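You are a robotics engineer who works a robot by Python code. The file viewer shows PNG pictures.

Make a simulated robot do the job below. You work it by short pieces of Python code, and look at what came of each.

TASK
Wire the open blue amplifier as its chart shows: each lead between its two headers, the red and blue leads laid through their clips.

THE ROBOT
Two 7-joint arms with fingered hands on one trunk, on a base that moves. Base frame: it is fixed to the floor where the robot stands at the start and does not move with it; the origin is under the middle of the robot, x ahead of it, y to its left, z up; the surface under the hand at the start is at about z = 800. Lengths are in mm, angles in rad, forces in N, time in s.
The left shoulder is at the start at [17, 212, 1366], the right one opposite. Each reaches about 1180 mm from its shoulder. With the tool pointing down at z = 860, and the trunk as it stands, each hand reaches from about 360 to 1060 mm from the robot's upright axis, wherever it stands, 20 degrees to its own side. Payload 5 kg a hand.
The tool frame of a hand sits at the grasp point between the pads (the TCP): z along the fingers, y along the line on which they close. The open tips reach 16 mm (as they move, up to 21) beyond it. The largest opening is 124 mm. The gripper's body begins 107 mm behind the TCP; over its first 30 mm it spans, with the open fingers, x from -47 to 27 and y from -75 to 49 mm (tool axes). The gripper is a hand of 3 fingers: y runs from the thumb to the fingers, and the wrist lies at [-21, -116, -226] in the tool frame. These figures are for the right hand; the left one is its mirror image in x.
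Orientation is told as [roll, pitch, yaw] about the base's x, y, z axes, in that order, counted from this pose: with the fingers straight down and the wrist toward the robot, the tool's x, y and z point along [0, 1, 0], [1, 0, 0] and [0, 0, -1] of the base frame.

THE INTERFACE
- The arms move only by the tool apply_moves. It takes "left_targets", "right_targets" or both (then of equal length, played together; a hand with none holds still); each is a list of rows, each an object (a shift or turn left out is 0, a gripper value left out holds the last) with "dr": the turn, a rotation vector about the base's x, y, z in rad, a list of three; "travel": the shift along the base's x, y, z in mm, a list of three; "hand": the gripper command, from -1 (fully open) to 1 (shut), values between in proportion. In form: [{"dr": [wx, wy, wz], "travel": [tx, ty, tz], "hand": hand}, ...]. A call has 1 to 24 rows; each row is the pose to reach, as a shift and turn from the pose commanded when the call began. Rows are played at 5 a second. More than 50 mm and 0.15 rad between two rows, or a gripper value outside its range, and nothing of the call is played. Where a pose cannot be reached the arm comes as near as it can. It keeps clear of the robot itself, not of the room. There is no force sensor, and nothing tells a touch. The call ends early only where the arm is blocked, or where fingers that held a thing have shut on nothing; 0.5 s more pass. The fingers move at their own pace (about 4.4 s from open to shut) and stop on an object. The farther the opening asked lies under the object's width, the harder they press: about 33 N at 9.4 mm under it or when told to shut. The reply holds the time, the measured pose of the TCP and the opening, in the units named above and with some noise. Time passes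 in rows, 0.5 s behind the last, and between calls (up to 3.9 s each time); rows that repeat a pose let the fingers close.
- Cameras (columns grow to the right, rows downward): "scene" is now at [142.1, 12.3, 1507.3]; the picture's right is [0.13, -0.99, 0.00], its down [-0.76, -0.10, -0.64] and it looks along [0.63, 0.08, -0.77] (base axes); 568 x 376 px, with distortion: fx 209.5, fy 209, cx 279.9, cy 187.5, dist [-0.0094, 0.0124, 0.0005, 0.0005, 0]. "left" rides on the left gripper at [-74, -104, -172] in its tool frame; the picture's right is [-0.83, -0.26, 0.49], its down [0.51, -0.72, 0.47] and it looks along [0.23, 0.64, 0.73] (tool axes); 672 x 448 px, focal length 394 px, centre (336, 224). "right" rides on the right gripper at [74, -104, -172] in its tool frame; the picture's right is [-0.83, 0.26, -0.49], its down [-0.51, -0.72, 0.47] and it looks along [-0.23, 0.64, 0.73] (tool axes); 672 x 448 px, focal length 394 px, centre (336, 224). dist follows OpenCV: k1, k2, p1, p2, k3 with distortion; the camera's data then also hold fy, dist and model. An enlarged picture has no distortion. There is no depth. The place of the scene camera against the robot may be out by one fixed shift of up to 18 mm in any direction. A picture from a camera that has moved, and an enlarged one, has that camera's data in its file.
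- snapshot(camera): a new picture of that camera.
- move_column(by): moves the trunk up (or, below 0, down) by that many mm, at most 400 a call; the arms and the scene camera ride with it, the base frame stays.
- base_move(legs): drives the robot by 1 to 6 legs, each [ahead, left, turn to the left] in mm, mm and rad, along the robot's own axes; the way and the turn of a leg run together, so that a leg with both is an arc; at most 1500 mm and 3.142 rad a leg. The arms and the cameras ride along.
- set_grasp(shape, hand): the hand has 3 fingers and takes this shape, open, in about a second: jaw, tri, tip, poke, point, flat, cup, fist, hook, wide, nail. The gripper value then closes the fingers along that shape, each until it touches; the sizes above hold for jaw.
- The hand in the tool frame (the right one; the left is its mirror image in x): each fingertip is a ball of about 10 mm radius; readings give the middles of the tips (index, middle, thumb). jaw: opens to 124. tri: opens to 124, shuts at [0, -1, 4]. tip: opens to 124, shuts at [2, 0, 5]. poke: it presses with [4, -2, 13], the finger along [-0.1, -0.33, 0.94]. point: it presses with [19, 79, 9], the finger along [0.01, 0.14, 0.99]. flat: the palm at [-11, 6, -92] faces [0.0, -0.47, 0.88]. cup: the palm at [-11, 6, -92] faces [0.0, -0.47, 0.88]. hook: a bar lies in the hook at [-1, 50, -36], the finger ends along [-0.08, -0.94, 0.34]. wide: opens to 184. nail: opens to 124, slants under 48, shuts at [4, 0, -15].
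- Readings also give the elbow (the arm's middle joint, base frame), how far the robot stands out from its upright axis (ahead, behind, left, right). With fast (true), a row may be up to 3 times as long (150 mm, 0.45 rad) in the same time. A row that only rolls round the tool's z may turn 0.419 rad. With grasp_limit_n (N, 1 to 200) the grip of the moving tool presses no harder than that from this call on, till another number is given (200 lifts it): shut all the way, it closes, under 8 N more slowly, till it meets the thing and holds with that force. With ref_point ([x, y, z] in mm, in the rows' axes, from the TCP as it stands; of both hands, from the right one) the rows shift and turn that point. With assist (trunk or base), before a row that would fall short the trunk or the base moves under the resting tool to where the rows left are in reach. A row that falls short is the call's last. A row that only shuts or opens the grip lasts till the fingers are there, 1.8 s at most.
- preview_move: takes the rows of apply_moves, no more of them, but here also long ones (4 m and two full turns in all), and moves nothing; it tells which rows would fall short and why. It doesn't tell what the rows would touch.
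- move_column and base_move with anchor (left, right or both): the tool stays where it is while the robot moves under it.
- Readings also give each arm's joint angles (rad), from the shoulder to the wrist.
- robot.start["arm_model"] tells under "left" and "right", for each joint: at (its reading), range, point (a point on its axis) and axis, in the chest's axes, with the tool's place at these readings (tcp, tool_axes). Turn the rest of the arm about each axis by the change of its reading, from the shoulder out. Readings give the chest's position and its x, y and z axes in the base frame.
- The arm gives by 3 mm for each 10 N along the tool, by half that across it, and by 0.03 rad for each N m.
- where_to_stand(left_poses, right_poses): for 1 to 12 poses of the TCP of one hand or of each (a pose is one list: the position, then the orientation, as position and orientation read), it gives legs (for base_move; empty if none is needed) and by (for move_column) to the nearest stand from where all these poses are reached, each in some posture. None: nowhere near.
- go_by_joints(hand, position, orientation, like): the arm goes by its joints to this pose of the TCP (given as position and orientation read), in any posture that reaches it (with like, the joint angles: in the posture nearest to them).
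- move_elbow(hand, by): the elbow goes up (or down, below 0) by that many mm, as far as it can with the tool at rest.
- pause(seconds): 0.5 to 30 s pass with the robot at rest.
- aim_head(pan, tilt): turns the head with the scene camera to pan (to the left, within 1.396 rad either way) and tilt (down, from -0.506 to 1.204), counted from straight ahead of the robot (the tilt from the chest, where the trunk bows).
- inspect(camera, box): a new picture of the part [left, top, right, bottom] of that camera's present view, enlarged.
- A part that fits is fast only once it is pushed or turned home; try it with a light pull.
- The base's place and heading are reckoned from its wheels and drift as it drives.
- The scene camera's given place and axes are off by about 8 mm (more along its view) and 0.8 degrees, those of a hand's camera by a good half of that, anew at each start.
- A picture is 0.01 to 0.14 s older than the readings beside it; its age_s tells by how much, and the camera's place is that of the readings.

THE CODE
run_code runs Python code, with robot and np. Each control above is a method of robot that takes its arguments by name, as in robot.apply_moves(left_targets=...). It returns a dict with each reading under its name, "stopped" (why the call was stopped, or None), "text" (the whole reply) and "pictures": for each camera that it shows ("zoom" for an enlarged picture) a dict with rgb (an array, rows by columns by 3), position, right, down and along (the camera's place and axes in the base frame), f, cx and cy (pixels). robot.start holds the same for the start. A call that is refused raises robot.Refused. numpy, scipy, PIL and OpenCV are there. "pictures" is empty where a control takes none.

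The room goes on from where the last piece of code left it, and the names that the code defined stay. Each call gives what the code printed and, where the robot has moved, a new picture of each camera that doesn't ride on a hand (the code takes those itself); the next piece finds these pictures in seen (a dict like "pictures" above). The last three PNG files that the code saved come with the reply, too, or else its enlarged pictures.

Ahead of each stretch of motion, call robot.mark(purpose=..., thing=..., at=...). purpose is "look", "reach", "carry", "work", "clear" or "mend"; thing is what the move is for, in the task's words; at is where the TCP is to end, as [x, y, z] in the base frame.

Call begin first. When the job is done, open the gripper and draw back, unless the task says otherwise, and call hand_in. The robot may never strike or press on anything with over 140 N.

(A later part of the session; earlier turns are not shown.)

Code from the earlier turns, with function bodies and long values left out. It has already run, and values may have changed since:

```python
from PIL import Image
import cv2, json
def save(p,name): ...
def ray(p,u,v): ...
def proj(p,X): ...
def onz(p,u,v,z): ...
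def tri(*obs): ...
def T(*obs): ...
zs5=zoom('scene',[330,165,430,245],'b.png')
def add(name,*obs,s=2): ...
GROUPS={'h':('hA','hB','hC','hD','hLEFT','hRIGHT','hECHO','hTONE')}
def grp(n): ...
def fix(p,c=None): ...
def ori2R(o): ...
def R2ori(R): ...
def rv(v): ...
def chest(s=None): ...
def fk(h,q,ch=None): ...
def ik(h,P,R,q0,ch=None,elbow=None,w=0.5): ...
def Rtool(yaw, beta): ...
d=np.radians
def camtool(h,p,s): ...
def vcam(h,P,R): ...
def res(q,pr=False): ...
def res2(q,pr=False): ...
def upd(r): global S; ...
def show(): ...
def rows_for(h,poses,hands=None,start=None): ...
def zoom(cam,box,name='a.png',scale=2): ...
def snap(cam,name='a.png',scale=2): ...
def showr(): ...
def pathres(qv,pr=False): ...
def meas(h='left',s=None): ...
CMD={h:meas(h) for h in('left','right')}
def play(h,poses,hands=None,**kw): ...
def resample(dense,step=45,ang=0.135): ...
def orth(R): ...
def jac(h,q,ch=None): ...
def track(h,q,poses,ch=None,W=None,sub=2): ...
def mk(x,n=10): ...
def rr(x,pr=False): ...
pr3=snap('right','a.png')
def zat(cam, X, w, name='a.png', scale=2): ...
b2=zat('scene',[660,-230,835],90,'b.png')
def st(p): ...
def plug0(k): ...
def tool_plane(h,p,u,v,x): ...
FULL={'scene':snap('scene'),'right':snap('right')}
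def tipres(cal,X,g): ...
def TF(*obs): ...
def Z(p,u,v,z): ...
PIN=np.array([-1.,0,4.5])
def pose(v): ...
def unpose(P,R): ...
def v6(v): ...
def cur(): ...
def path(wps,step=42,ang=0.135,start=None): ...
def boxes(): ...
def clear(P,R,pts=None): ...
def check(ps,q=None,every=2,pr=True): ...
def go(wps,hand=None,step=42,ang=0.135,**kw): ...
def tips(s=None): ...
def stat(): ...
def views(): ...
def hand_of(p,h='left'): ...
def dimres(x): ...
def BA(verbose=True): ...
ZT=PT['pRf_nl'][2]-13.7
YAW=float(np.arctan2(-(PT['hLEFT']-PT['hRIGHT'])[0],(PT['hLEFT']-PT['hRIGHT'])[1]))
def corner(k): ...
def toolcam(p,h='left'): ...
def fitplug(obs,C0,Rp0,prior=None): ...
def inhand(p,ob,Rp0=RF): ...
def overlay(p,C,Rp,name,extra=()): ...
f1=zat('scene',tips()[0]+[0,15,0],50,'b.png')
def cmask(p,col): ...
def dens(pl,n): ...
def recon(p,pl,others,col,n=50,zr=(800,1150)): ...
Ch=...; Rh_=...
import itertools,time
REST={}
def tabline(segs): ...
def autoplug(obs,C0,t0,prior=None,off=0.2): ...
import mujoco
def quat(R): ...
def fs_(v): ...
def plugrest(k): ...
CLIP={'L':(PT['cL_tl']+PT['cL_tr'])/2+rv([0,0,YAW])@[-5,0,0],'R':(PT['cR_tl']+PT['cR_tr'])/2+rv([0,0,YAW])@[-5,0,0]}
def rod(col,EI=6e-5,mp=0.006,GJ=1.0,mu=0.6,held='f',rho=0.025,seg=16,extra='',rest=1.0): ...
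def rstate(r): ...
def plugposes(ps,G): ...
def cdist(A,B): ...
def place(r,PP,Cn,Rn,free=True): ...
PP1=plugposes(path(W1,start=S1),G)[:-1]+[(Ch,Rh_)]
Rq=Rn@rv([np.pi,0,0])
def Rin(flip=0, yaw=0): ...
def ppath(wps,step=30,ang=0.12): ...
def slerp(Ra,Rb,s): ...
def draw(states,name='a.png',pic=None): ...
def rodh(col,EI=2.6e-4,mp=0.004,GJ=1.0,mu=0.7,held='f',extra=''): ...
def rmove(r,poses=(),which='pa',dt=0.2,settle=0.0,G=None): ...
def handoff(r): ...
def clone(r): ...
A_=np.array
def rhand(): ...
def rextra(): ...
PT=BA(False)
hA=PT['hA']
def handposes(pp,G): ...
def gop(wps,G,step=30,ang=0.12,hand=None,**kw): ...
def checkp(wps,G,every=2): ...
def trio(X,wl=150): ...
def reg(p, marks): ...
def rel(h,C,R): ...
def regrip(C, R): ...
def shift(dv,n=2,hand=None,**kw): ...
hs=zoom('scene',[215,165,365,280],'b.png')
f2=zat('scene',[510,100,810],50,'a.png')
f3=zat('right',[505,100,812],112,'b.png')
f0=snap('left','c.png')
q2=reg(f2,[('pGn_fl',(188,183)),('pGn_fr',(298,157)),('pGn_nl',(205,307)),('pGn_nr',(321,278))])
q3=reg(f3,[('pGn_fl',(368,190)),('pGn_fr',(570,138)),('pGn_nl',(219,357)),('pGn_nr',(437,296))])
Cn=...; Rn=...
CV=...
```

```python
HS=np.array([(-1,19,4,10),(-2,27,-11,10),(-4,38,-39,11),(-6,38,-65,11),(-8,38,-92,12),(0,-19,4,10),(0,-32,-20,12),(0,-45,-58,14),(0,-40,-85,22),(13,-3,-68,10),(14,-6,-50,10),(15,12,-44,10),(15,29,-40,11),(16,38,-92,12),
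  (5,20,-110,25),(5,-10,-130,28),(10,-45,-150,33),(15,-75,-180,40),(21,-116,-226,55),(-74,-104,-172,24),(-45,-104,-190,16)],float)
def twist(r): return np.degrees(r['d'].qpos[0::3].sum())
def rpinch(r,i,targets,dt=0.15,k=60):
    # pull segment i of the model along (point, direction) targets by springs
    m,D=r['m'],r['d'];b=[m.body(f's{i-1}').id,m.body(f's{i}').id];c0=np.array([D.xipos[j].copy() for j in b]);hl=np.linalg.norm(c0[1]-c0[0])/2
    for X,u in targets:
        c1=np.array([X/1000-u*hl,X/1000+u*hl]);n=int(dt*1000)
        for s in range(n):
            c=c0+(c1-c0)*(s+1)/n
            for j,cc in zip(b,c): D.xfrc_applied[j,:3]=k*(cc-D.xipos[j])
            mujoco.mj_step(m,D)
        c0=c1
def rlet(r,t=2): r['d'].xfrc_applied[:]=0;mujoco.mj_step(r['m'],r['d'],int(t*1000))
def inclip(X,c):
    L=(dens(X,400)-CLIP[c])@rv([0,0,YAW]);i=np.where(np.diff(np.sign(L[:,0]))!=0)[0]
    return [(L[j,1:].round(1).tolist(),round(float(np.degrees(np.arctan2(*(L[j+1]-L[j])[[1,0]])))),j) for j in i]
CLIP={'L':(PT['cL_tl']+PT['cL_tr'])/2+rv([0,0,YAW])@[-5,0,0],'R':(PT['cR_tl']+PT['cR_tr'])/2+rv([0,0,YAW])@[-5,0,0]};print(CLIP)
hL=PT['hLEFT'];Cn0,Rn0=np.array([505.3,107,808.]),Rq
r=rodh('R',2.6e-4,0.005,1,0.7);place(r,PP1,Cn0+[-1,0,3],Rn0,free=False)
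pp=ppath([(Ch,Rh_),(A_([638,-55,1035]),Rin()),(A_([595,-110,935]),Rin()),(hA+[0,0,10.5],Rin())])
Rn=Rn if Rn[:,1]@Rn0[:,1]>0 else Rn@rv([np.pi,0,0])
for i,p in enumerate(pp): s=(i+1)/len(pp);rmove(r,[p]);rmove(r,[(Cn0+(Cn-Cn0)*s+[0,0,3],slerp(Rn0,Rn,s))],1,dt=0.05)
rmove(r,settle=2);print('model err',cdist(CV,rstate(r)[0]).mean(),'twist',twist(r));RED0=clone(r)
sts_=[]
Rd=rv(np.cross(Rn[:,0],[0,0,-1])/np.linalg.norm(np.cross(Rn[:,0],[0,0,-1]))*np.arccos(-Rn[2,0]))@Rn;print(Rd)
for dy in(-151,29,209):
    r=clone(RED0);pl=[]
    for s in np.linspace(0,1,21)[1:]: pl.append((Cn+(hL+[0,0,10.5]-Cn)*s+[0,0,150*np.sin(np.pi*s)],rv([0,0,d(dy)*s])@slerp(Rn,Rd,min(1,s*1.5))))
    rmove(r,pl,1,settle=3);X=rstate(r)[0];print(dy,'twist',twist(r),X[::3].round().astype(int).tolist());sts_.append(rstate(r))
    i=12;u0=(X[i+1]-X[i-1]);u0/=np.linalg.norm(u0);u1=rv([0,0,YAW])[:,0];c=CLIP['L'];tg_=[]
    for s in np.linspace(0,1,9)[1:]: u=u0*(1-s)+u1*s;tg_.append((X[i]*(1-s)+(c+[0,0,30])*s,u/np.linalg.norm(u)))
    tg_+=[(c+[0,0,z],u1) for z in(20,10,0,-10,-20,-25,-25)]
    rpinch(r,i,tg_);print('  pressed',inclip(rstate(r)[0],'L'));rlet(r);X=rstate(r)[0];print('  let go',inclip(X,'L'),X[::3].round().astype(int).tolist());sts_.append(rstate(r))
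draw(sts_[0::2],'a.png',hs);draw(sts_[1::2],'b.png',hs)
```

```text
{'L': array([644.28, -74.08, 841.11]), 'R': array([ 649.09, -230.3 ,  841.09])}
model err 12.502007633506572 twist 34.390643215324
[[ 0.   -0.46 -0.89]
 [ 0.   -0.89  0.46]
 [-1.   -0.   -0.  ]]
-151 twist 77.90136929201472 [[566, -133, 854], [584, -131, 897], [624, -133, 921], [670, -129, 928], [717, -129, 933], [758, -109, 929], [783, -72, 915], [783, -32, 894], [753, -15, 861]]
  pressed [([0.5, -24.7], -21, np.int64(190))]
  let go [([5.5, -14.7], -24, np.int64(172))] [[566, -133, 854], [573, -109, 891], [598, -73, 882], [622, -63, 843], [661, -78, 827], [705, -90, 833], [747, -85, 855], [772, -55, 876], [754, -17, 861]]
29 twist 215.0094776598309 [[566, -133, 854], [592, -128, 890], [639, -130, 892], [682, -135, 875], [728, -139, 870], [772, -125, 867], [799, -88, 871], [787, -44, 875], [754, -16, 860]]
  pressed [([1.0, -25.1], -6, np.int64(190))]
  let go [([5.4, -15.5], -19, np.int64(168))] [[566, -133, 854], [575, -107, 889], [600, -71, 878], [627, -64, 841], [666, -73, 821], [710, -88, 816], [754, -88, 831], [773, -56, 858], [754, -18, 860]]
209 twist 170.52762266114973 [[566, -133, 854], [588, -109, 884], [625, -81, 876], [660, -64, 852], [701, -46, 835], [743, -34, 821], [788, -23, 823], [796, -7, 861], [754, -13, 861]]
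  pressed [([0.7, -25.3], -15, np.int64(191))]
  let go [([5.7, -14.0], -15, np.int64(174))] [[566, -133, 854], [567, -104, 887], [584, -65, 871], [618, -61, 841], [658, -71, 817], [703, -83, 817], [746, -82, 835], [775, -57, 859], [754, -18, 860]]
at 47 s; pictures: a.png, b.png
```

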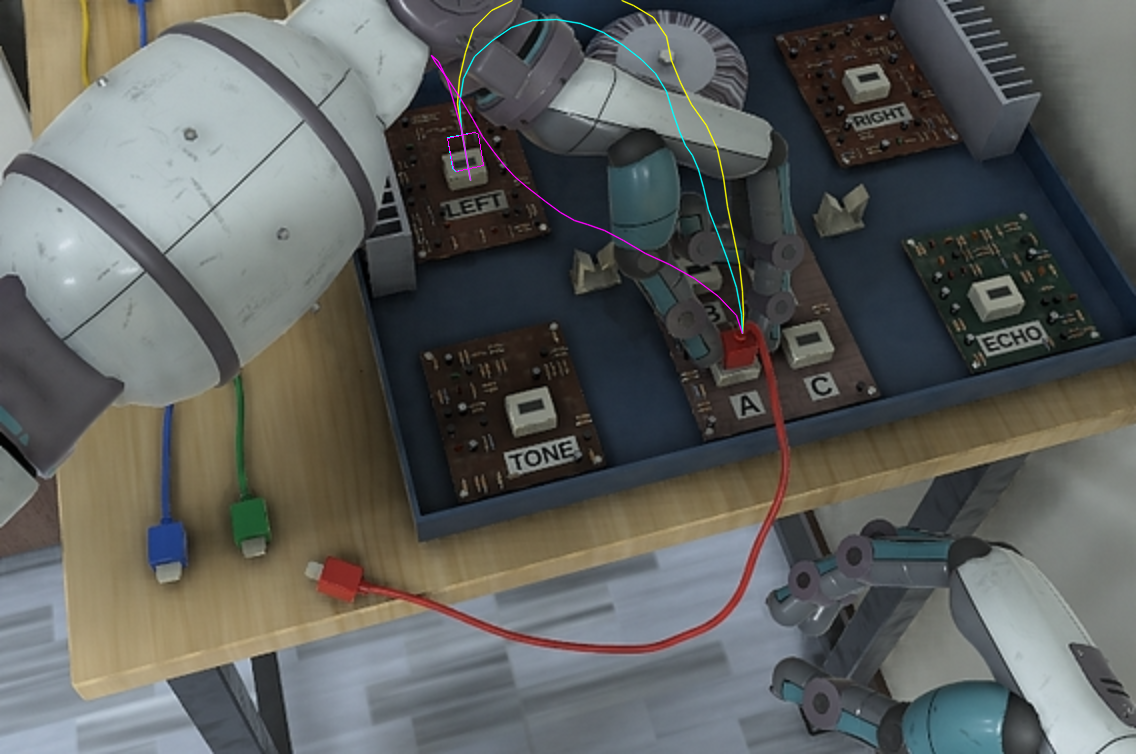

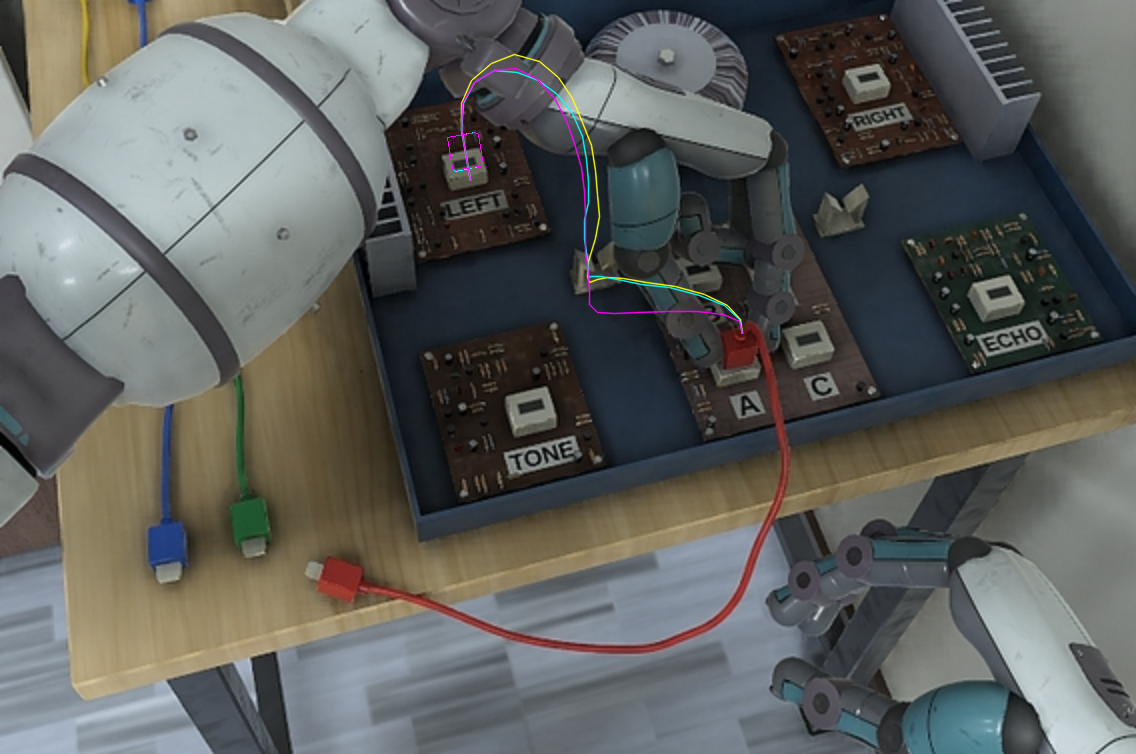

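```python
def grasp(Rp,axis,sgn,alpha,roll=0):
    # hand rotation for a plug with axes Rp: tool y along sgn*axis, tongue alpha deg from the fingers toward tool +x
    y=sgn*Rp[:,axis];t=Rp[:,0];x=np.cross(y,t)
    return np.column_stack([x,y,t])@rv([0,-d(alpha),0])@rv([d(roll),0,0])
ax=2;sg=1 if Rn[0,2]<0 else -1
for al in(-55,-60):
    Rg=grasp(Rn,2,sg,al);c=Cn+[0,0,2.5];v=unpose(c-Rg@PIN,Rg);v[3]-=360;print('pick',v)
    w=[(585,-125,875,-85,-44,0),(560,-20,950,-140,-42,0),(505,95,900,v[3]+5,v[4],0),tuple(v)]
    q=check(path(w),every=4)
    Ri=grasp(Rin(),2,1,al);u=unpose(hL+[0,-2,11]-Ri@PIN,Ri);print('ins',u)
    q=check(path([(515,100,900,v[3]+15,v[4]+5,0),(620,50,970,-100,0,0),(725,-10,920,u[3]-5,u[4]-5,0),tuple(u)],start=v),q,every=4)
```

```text
pick [ 501.18  103.91  810.95 -207.48  -47.57   -0.73]
3 [ 577  -82  926 -108  -43    0] [ 1.01  0.06 -1.03  1.24  1.68 -1.74 -0.56] [ 489  311 1059] err 0.0 [(92, 'chart', 18), (98, 'wallF', 0)]
7 [ 561  -25  950 -138  -42    0] [ 1.16  0.05 -1.25  1.24  1.81 -1.98 -0.86] [ 526  303 1109] err 0.0 [(111, 'wallF', 0), (114, 'sinkL', 6)]
11 [ 538   31  942 -167  -44    0] [ 1.38  0.05 -1.69  1.36  1.97 -2.   -1.19] [ 568  300 1192] err 0.0 [(99, 'wallF', 0), (102, 'wallL', 5)]
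15 [510  85 915 163 -47   0] [ 1.5   0.   -1.99  1.59  1.86 -2.   -1.44] [ 582  280 1235] err 0.0 [(72, 'wallL', 5), (74, 'wallF', 5)]
18 [501 104 811 153 -48  -1] [ 1.39 -0.04 -2.13  1.52  1.66 -1.94 -1.6 ] [ 562  260 1183] err 0.0 [(-1, 'wallL', 6), (1, 'table', 5)]
ins [732.5  -16.2  840.55   1.72  55.     0.  ]
3 [527  96 919 179 -38   0] [ 1.5   0.14 -1.88  1.58  1.93 -1.88 -1.42] [ 582  346 1237] err 0.0 [(81, 'wallL', 5), (82, 'wallF', 0)]
7 [ 558   81  949 -153  -26    0] [ 1.49  0.33 -1.71  1.6   2.04 -1.64 -1.27] [ 569  432 1246] err 0.0 [(106, 'wallL', 0), (110, 'sinkL', 5)]
11 [ 590   65  965 -126  -13    0] [ 1.47  0.52 -1.6   1.73  1.98 -1.27 -1.04] [ 538  517 1249] err 0.0 [(104, 'sinkL', 5), (122, 'wallL', 0)]
15 [622  49 970 -98   1   0] [ 1.49  0.65 -1.63  1.94  1.61 -0.86 -0.55] [ 509  573 1264] err 0.0 [(97, 'sinkL', 5), (127, 'wallL', 5)]
19 [651  33 967 -71  14   0] [ 1.44  0.64 -1.62  2.1   0.81 -0.93  0.32] [ 507  566 1241] err 0.0 [(89, 'sinkL', 0), (124, 'wallL', 5)]
23 [680  17 958 -43  27   0] [ 1.36  0.43 -1.62  2.06  0.38 -1.47  0.78] [ 536  477 1194] err 0.0 [(80, 'sinkL', 5), (120, 'wallL', 5)]
27 [709   0 940 -16  41   0] [ 1.33  0.14 -1.65  1.75  0.29 -1.93  0.96] [ 557  343 1168] err 0.0 [(66, 'sinkL', 5), (90, 'wallB', 0)]
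31 [733 -16 841   2  55   0] [ 1.36 -0.17 -1.95  1.18  0.54 -1.95  1.17] [ 549  199 1179] err 0.0 [(11, 'trafo', 8), (19, 'floor', 0)]
pick [ 501.18  103.91  810.95 -207.4   -42.57   -0.67]
3 [ 577  -82  926 -108  -43    0] [ 1.01  0.06 -1.03  1.24  1.68 -1.74 -0.56] [ 489  311 1059] err 0.0 [(92, 'chart', 18), (97, 'wallF', 0)]
7 [ 562  -25  950 -137  -42    0] [ 1.16  0.05 -1.25  1.24  1.81 -1.98 -0.85] [ 525  303 1109] err 0.0 [(111, 'wallF', 0), (114, 'sinkL', 6)]
11 [ 539   30  942 -167  -42    0] [ 1.37  0.06 -1.66  1.38  1.95 -2.   -1.2 ] [ 566  306 1186] err 0.0 [(100, 'wallF', 0), (102, 'wallL', 5)]
15 [510  85 915 163 -43   0] [ 1.47  0.05 -1.91  1.62  1.82 -2.   -1.47] [ 579  303 1222] err 0.0 [(72, 'wallL', 5), (74, 'wallF', 5)]
18 [501 104 811 153 -43  -1] [ 1.37  0.02 -2.06  1.56  1.61 -1.94 -1.64] [ 560  287 1174] err 0.0 [(0, 'wallL', 6), (1, 'table', 5)]
ins [732.5  -16.2  840.55   1.72  60.    -0.  ]
3 [527  96 919 179 -33   0] [ 1.46  0.19 -1.8   1.62  1.89 -1.88 -1.44] [ 575  368 1223] err 0.0 [(81, 'wallL', 5), (82, 'wallF', 0)]
7 [ 559   81  949 -152  -23    0] [ 1.45  0.36 -1.63  1.63  1.99 -1.64 -1.26] [ 560  447 1229] err 0.0 [(106, 'wallL', 0), (110, 'sinkL', 5)]
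11 [ 592   64  965 -124  -11    0] [ 1.42  0.54 -1.53  1.75  1.91 -1.28 -1.01] [ 528  525 1230] err 0.0 [(103, 'sinkL', 5), (123, 'wallL', 0)]
15 [624  48 970 -96   2   0] [ 1.42  0.66 -1.55  1.95  1.53 -0.9  -0.49] [ 500  576 1241] err 0.0 [(97, 'sinkL', 5), (127, 'wallL', 5)]
19 [653  32 967 -69  16   0] [ 1.35  0.63 -1.54  2.11  0.75 -1.01  0.31] [ 498  562 1211] err 0.0 [(89, 'sinkL', 5), (124, 'wallL', 5)]
23 [682  17 958 -42  30   0] [ 1.29  0.4  -1.57  2.05  0.31 -1.54  0.72] [ 528  466 1166] err 0.0 [(79, 'sinkL', 5), (120, 'wallL', 5)]
27 [710   0 940 -16  46   0] [ 1.27  0.11 -1.62  1.72  0.19 -1.99  0.87] [ 547  330 1146] err 0.0 [(66, 'sinkL', 5), (89, 'wallB', 0)]
31 [733 -16 841   2  60   0] [ 1.39 -0.23 -2.06  1.11  0.63 -1.95  1.17] [ 546  171 1192] err 0.0 [(3, 'trafo', 4), (19, 'floor', 0)]
at 47 s; pictures: none, as the robot has not moved
```

```python
def topview(items,name='a.png'):
    # items: list of (rod state, hand pose or None); two orthographic views of each
    ims=[]
    for (X,C,R),hp in items:
        col=[]
        for f in(lambda v:np.c_[260-v[:,1],900-v[:,0]],lambda v:np.c_[260-v[:,1],1200-v[:,2]]):
            im=np.full((520,660,3),255,np.uint8);O,B=boxes()
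            for k,(lo,hi) in B.items():
                if k[:4] in('room','fram'): continue
                V=O+np.array(list(itertools.product(*zip(lo,hi))))@rv([0,0,YAW]).T;cv2.polylines(im,[cv2.convexHull(f(V).astype(np.int32))],True,(170,170,170),1)
            for h in GROUPS['h']: cv2.circle(im,tuple(f(PT[h][None]).astype(int)[0].tolist()),8,(0,0,0),1)
            for c in CLIP.values(): cv2.circle(im,tuple(f(c[None]).astype(int)[0].tolist()),5,(0,160,0),1)
            for x,r_ in zip(*rhand()): cv2.circle(im,tuple(f(x[None]).astype(int)[0].tolist()),int(r_),(200,200,120),1)
            if hp is not None:
                for x,r_ in zip(hp[0]+HS[:,:3]@hp[1].T,HS[:,3]): cv2.circle(im,tuple(f(x[None]).astype(int)[0].tolist()),int(r_),(60,120,255),1)
            cv2.polylines(im,[f(np.vstack([X,C+R@[18,0,0]])).astype(np.int32)],False,(220,0,0),2,cv2.LINE_AA);col.append(im)
        ims.append(np.vstack(col))
    im=np.hstack(ims);s=min(1,1800/im.shape[1]);Image.fromarray(cv2.resize(im,None,fx=s,fy=s,interpolation=cv2.INTER_AREA)).save(name)
al=-57;Rg=grasp(Rn,2,sg,al);c=Cn+[0,0,2.5]-2*Rn[:,0];v=unpose(c-Rg@PIN,Rg);v[3]-=360
Pg=c-Rg@PIN;G2=(Rg.T@(Cn-Pg),Rg.T@Rn)
Rt=Rin(0) if (Rin(0)@G2[1].T)[0,1]>0 else Rin(1)
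u=unpose(*handposes([(hL+[0,0,10.5],Rt)],G2)[0]);print(v,u)
for name,w in[('a.png',[(515,100,900,v[3]+15,v[4]+5,0),(620,50,970,-100,0,0),(725,-10,920,u[3]-5,u[4]-5,0),tuple(u)]),
  ('b.png',[(515,100,900,v[3]+10,v[4]+15,0),(620,70,960,-140,35,0),(710,20,950,-60,55,0),(730,-12,900,u[3]-3,u[4],0),tuple(u)])]:
    ps=path(w,start=v);r=clone(RED0);it=[]
    for i,(p,hp) in enumerate(zip(plugposes(ps,G2),ps)):
        rmove(r,[p],1,G=G2)
        if i in(len(ps)//3,2*len(ps)//3): it.append((rstate(r),hp))
    rmove(r,settle=2);it.append((rstate(r),ps[-1]));handoff(r);rmove(r,settle=2);it.append((rstate(r),None));topview(it,name)
```

```text
[ 500.29  102.17  810.52 -207.45  -45.57   -0.71] [732.6  -16.64 841.51   1.72  57.     0.  ]
at 47 s; pictures: a.png, b.png
```

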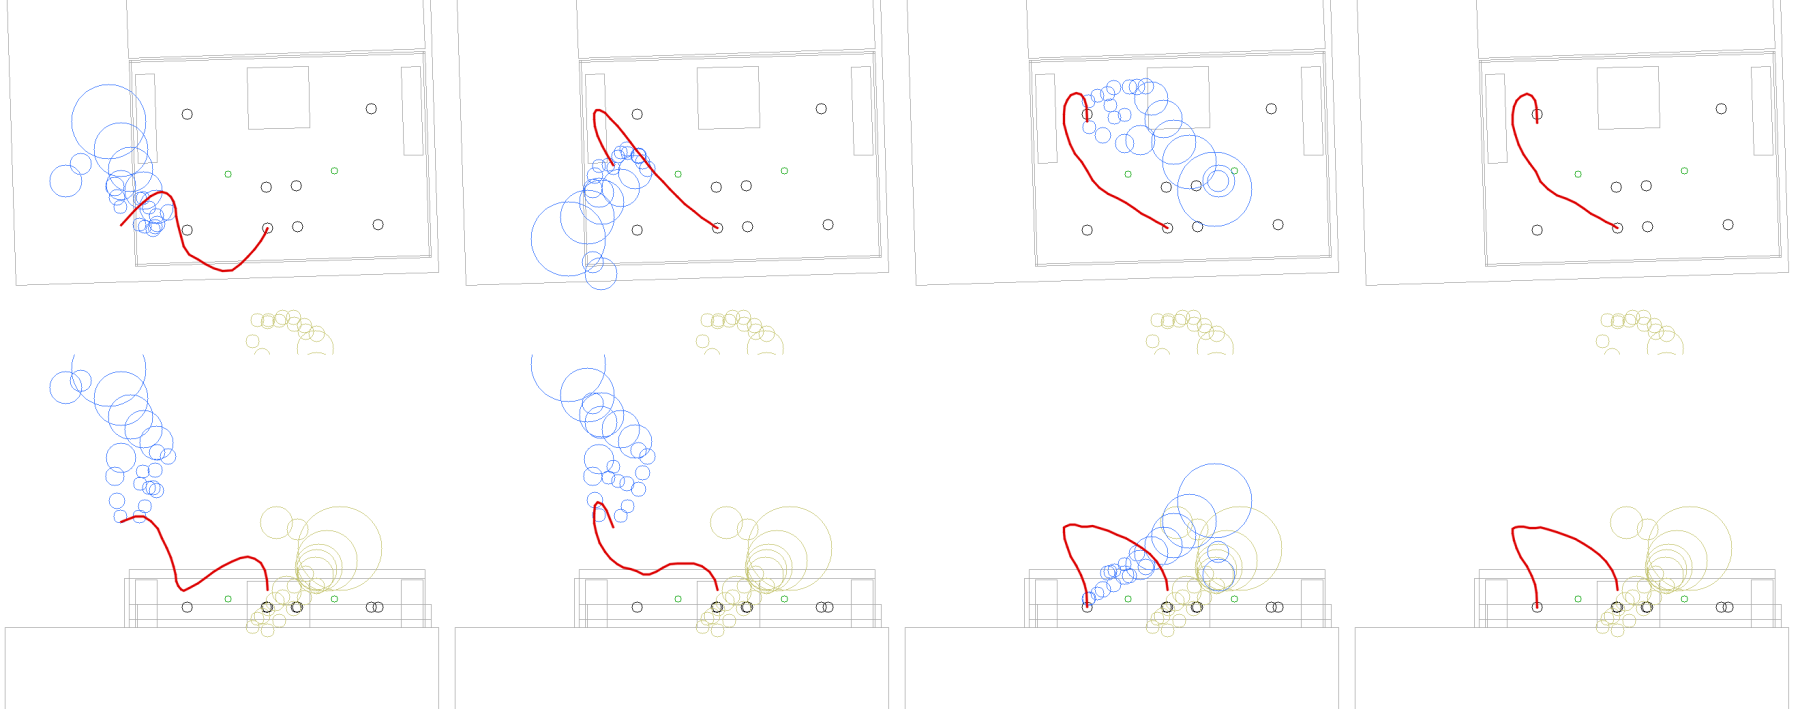

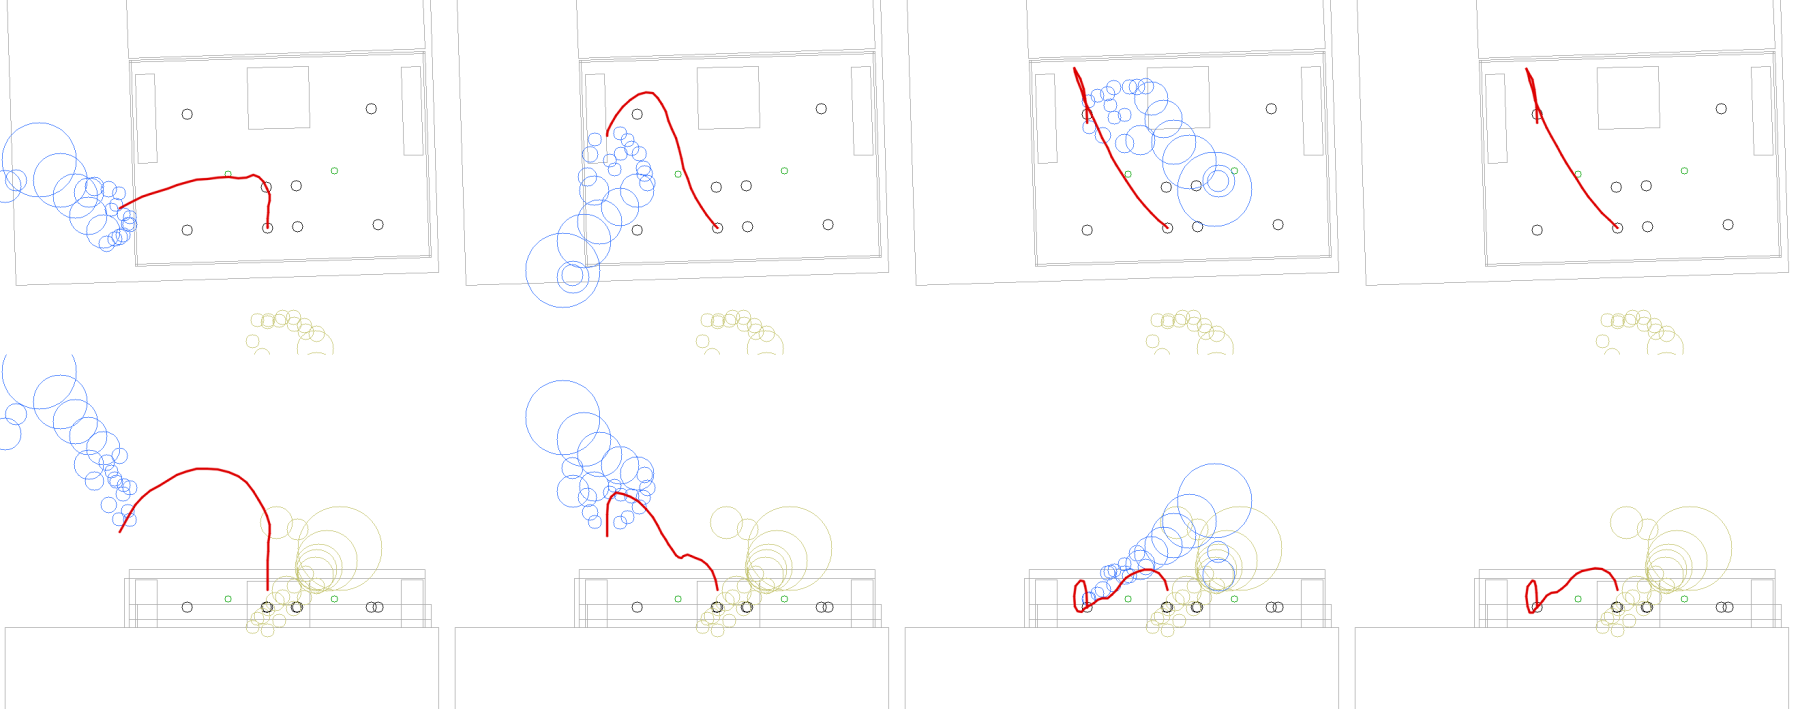

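```python
def rod(col,EI=2.6e-4,mp=0.005,mu=0.9,held='f',rho=0.025,seg=16,extra='',hand='left'):
    (Ca,Ra),(Cb,Rb)=plugrest(col+'f'),plugrest(col+'n');pl=np.c_[REST[col],np.full(len(REST[col]),ZT+7)]
    pl[0]=Ca+Ra@[-14,0,0];pl[-1]=Cb+Rb@[-14,0,0]
    if held=='n': pl=pl[::-1];Ca,Ra,Cb,Rb=Cb,Rb,Ca,Ra
    L=np.linalg.norm(np.diff(pl,axis=0),axis=1).sum();n=int(round(L/seg));X=(dens(pl,n+1)-Ca)@Ra/1000;l=L/n/1000
    O,B=boxes();g='';qa=fs_(quat(rv([0,0,YAW])))
    def bx(lo,hi,O=O):
        lo,hi=np.array(lo),np.array(hi);return f'<geom type="box" pos="{fs_((O+rv([0,0,YAW])@(lo+hi)/2)/1000)}" quat="{qa}" size="{fs_((hi-lo)/2000)}"/>'
    for k,(lo,hi) in B.items():
        if k=='trafo': g+=f'<geom type="cylinder" pos="{fs_(np.r_[PT["bolt"][:2],838]/1000)}" size="0.047 0.027"/>'
        elif k=='table': g+=bx((-246,lo[1],-60),hi)
        else: g+=bx(lo,hi)
    for h in GROUPS['h']: g+=bx((-10,-12,-13),(10,12,-9),PT[h])
    for h,lo,hi in[('hLEFT',(-56,-41),(60,42)),('hRIGHT',(-56,-42),(60,41)),('hTONE',(-36,-32),(55,57)),('hECHO',(-36,-45),(55,42)),('hA',(-40,-74),(95,30))]: g+=bx((*lo,-20),(*hi,-12.4),PT[h])
    for c in CLIP.values():
        g+=bx((-7,-14,-32),(7,14,-27.5),c)+bx((-5,9,-30),(5,12,-1),c)+bx((-5,-12,-30),(5,-9,-1),c)
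        for s_ in(1,-1): g+=f'<geom type="box" pos="{fs_((c+rv([0,0,YAW])@[0,s_*8.0,-6.3])/1000)}" quat="{fs_(quat(rv([0,0,YAW])@rv([s_*d(50),0,0])))}" size="0.005 0.0074 0.001"/>'
    g+=f'<geom type="box" pos="{fs_((O+rv([0,0,YAW])@[169,-134,170])/1000)}" quat="{fs_(quat(rv([0,0,YAW])@rv([0,d(28.3),0])))}" size="0.002 0.211 0.15"/>'
    ct='contype="2" conaffinity="3"'
    pg=f'<geom type="box" size="0.01 0.009 0.007" mass="{mp}" {ct}/><geom type="box" pos="0.014 0 0" size="0.004 0.006 0.0023" mass="0.0001" {ct}/>'
    s_='';k=EI/l
    for i in range(n+1):
        s_+=f'<body name="s{i}" pos="{fs_(X[i]-(X[i-1] if i else 0))}"><joint type="ball" stiffness="{k*(2 if i in(0,n) else 1)}" damping="{k*0.06}" armature="2e-7"/>'
        if i<n: s_+=f'<geom type="capsule" fromto="0 0 0 {fs_(X[i+1]-X[i])}" size="0.0018" mass="{rho*l}" {ct}/>'
    s_+=f'<body name="pb" pos="{fs_((Cb-Ca)@Ra/1000-X[n])}" quat="{fs_(quat(Ra.T@Rb))}">{pg}</body>'+'</body>'*(n+1)
    mx=1 if hand=='left' else -1
    hs=''.join(f'<geom size="{r_/1000}" pos="{fs_(np.array([mx*x,y,z])/1000)}" contype="0" conaffinity="2"/>' for x,y,z,r_ in HS if z<0)
    for i,j in((1,2),(2,4),(6,7),(7,8)): hs+=f'<geom type="capsule" size="0.0105" fromto="{fs_(HS[i,:3]*[mx,1,1]/1000)} {fs_(HS[j,:3]*[mx,1,1]/1000)}" contype="0" conaffinity="2"/>'
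    xml=f'<mujoco><option timestep="0.001" integrator="implicitfast" cone="elliptic" impratio="10"/><default><geom friction="{mu}" solref="0.004 1"/></default><worldbody>{g}{extra}<body name="hand" mocap="true" pos="0 0 2">{hs}</body><body name="pa" mocap="true" pos="{fs_(Ca/1000)}" quat="{fs_(quat(Ra))}">{pg}{s_}</body><body name="mb" mocap="true" pos="{fs_(Cb/1000)}" quat="{fs_(quat(Rb))}"/></worldbody><equality><weld body1="mb" body2="pb" active="false" solref="0.002 1" solimp="0.9999 0.9999 0.001" torquescale="3"/></equality></mujoco>'
    m=mujoco.MjModel.from_xml_string(xml);r=dict(m=m,d=mujoco.MjData(m),n=n);mujoco.mj_forward(m,r['d']);return r
def twist(r): q=r['d'].qpos.reshape(-1,4);return round(float(np.degrees(2*np.arctan2(q[:,1],q[:,0]).sum())))
for EI in(2.2e-4,3e-4,2.6e-4):
    r=rod('R',EI);place(r,PP1,Cn0+[-1,0,3],Rn0,free=False)
    for i,p in enumerate(pp): s=(i+1)/len(pp);rmove(r,[p]);rmove(r,[(Cn0+(Cn-Cn0)*s+[0,0,3],slerp(Rn0,Rn,s))],1,dt=0.05)
    rmove(r,settle=2);print(EI,'model err',cdist(CV,rstate(r)[0]).mean(),'twist',twist(r),rstate(r)[2][:,0])
RED0=clone(r)
for name,w in[('a.png',[(515,100,900,v[3]+15,v[4]+5,0),(620,50,970,-100,0,0),(725,-10,920,u[3]-5,u[4]-5,0),tuple(u)]),
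  ('b.png',[(515,100,900,v[3]+10,v[4]+15,0),(620,70,960,-140,35,0),(710,20,950,-60,55,0),(730,-12,900,u[3]-3,u[4],0),tuple(u)])]:
    ps=path(w,start=v);r=clone(RED0);it=[]
    for i,(p,hp) in enumerate(zip(plugposes(ps,G2),ps)):
        rmove(r,[p],1,G=G2)
        if i in(len(ps)//3,2*len(ps)//3): it.append((rstate(r),hp))
    rmove(r,settle=2);it.append((rstate(r),ps[-1]));handoff(r);rmove(r,settle=2);it.append((rstate(r),None));topview(it,name);print(twist(r),rstate(r)[2][:,0])
it=[]
for dy in(-151,29):
    r=clone(RED0);pl=[]
    for s in np.linspace(0,1,21)[1:]: pl.append((Cn+(hL+[0,0,10.5]-Cn)*s+[0,0,150*np.sin(np.pi*s)],rv([0,0,d(dy)*s])@slerp(Rn,Rd,min(1,s*1.5))))
    rmove(r,pl,1,settle=3);it.append((rstate(r),None));print(dy,twist(r))
topview(it,'c.png')
```

```text
0.00022 model err 9.82464777011367 twist 38 [0.44 0.87 0.22]
0.0003 model err 14.97519486625643 twist 42 [0.44 0.87 0.22]
0.00026 model err 12.304260792234786 twist 40 [0.44 0.87 0.22]
-240 [-0. -0. -1.]
240 [-0.  0. -1.]
-151 110
29 259
at 47 s; pictures: a.png, b.png, c.png
```

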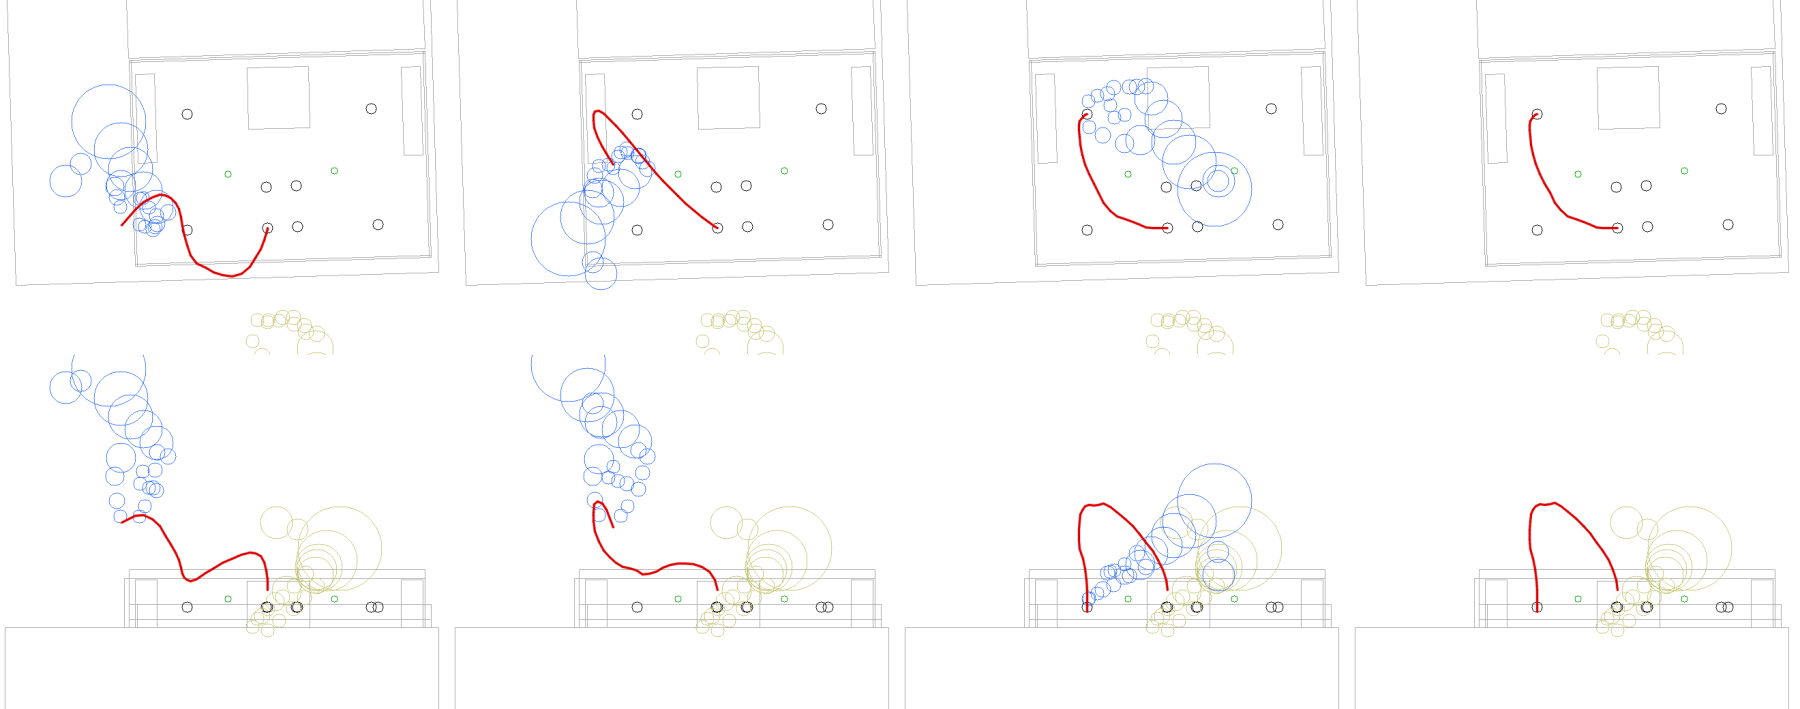

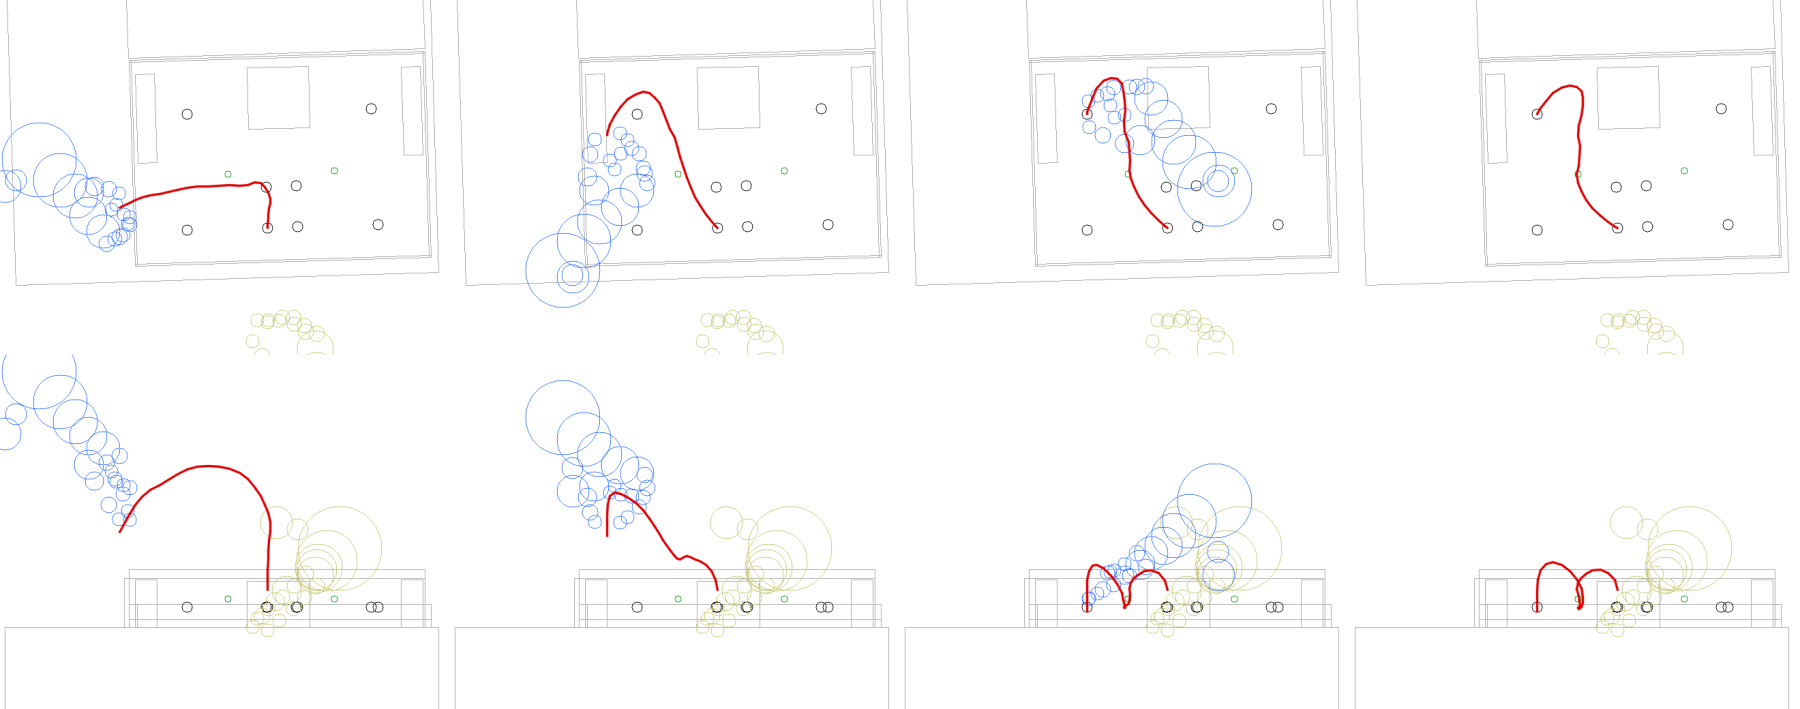

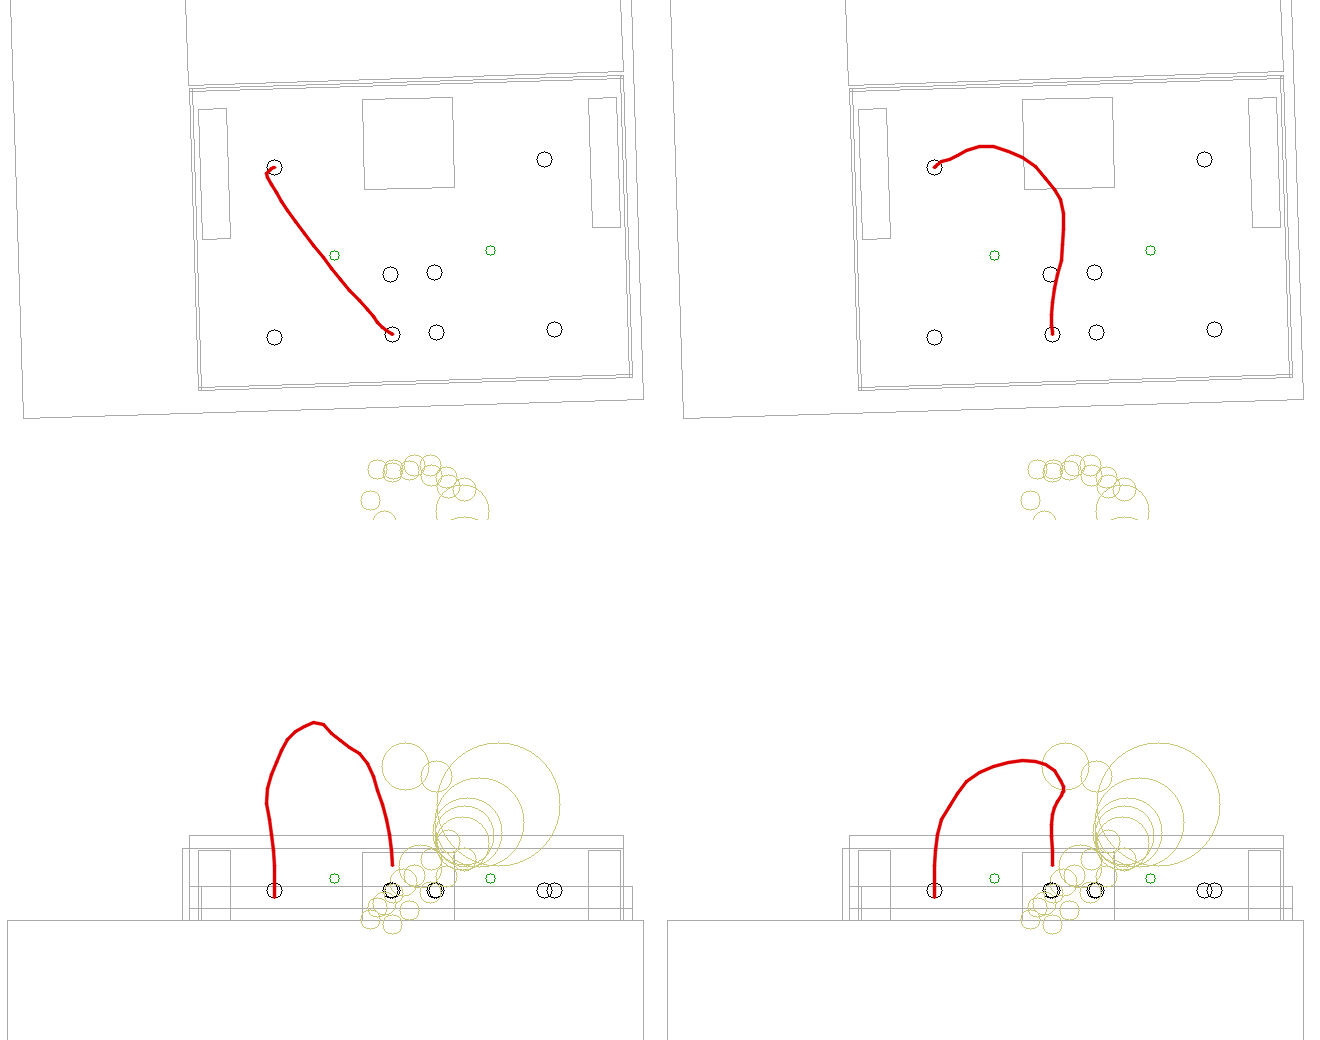

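```python
def cabclear(ps,CVs):
    X=np.vstack([dens(c,150) for c in CVs]);out=[]
    for P,R in ps:
        dd=np.linalg.norm((P+HS[:,:3]@R.T)[:,None]-X[None],axis=2).min(1)-HS[:,3]-2;out.append((int(dd.min()),int(dd.argmin())))
    return out
al=-58;Rg=grasp(Rn,2,sg,al);c=Cn+[0,0,3]-2*Rn[:,0];v=unpose(c-Rg@PIN,Rg);v[3]-=360;print(v)
pre=v.copy();pre[:3]+=[0,0,28]
w=[(598,-126,872,-83,-44,0),(585,-40,935,-125,-42,0),(515,85,915,v[3]+12,v[4],0),tuple(pre)]
ps=path(w);q=check(ps,every=2);print(cabclear(ps+[pose(v)],[CV[:-2]]),clear(*pose(v)))
print(robot.preview_move(left_targets=rows_for('left',ps+[pose(v)],start=CMD['left']))['text'])
```

```text
[ 500.29  102.17  811.02 -207.43  -44.57   -0.69]
1 [ 597 -109  897  -90  -44    0] [ 0.94  0.1  -0.98  1.26  1.61 -1.53 -0.42] [ 467  327 1035] err 0.0 [(75, 'floor', 5), (77, 'trafo', 12)]
3 [ 592  -78  922 -105  -43    0] [ 1.02  0.07 -1.02  1.22  1.67 -1.72 -0.57] [ 490  314 1061] err 0.0 [(80, 'chart', 18), (100, 'floor', 5)]
5 [ 587  -48  934 -121  -42    0] [ 1.07  0.05 -1.07  1.18  1.7  -1.89 -0.73] [ 505  301 1079] err 0.0 [(85, 'chart', 18), (98, 'sinkL', 6)]
7 [ 578  -20  935 -136  -42    0] [ 1.13  0.04 -1.2   1.18  1.75 -2.01 -0.89] [ 519  296 1099] err 0.0 [(91, 'sinkL', 5), (96, 'chart', 18)]
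9 [ 565    8  933 -151  -43    0] [ 1.26  0.06 -1.47  1.23  1.89 -2.   -1.06] [ 547  303 1146] err 0.0 [(90, 'sinkL', 6), (96, 'wallF', 0)]
11 [ 549   36  930 -166  -43    0] [ 1.37  0.06 -1.68  1.32  1.95 -2.   -1.22] [ 566  302 1186] err 0.0 [(88, 'wallF', 0), (88, 'wallL', 5)]
13 [532  62 924 179 -44   0] [ 1.44  0.04 -1.84  1.45  1.93 -2.   -1.36] [ 576  298 1214] err 0.0 [(80, 'wallL', 5), (81, 'wallF', 0)]
15 [514  86 914 164 -45   0] [ 1.48  0.04 -1.94  1.6   1.84 -2.01 -1.46] [ 580  295 1227] err 0.0 [(72, 'wallL', 5), (74, 'wallF', 5)]
17 [500 102 839 153 -45  -1] [ 1.41  0.   -2.06  1.59  1.66 -1.97 -1.59] [ 567  281 1192] err 0.0 [(12, 'wallL', 6), (14, 'wallF', 6)]
[(39, 5), (35, 0), (39, 0), (49, 0), (60, 0), (72, 0), (82, 1), (86, 12), (90, 12), (98, 12), (108, 12), (112, 13), (115, 0), (107, 0), (101, 0), (95, 0), (65, 0), (36, 0), (15, 11)] [(-2, 'wallL', 6), (1, 'table', 5)]
every row is in reach
left fingertips at the last pose, as now bent (base frame): [[488.0, 111.0, 813.0], [474.0, 43.0, 857.0], [513.0, 92.0, 812.0]]
at 47 s; pictures: scene
```

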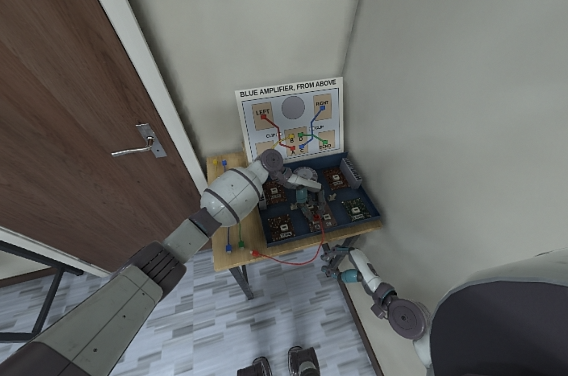

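```python
Rg=rv([0,0,d(7)])@rv(Rn[:,0]*d(-4))@grasp(Rn,2,sg,-60);c=Cn+[0,0,3]-1.5*Rn[:,0];v=unpose(c-Rg@PIN,Rg);v[3]-=360;print(v,clear(*pose(v)),pose(v)[0]+HS[[0,5,6],:3]@Rg.T)
pre=v.copy();pre[:3]+=[-2,3,24]
robot.mark(purpose='clear',thing='red plug in header A',at=[598,-126,875])
play('left',[CMD['left']],[0.5]);stat()
robot.mark(purpose='reach',thing='free plug of the red lead',at=pose(v)[0].tolist())
w=[(598,-126,872,-83,-44,0),(585,-40,935,-125,-42,0),(515,85,910,v[3]+12,v[4],v[5]),tuple(pre)]
ps=path(w);play('left',ps,[0.5]*4+[0.6]*(len(ps)-4));stat();views()
gl,gs,gr=zat('left',Cn+[0,0,10],220,'a.png'),zat('scene',Cn+[0,-10,10],60,'b.png'),zat('right',Cn+[0,0,15],160,'c.png')
```

```text
[ 500.51  102.6   811.12 -197.68  -42.51    4.63] [(1, 'table', 0), (2, 'wallL', 6)] [[482.64 109.03 810.36]
 [517.88  94.85 811.95]
 [523.25  75.43 830.36]]
t 48.9 None cmd [ 570.44 -132.23  842.01  -80.87  -43.72    1.5 ] meas [ 569.61 -132.1   843.33  -80.89  -43.59    1.34] w 31.5 tips [[-0.9, 26.7, 5.2], [12.1, -4.2, -58.4], [0.5, -26.9, 4.6]] q [0.843, 0.113, -0.998, 1.316, 1.518, -1.374, -0.335] elb [432.0, 337.1, 1001.3]
t 52.9 None cmd [498.51 105.6  835.12 162.32 -42.51   4.63] meas [498.8  104.59 835.89 162.25 -42.82   4.61] w 22.2 tips [[-2.5, 22.0, 4.5], [13.0, -4.2, -57.7], [-0.1, -22.7, 3.3]] q [1.489, 0.002, -2.124, 1.618, 1.749, -1.812, -1.531] elb [580.4, 282.6, 1227.2]
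at 53 s; pictures: scene, a.png, b.png, c.png
```

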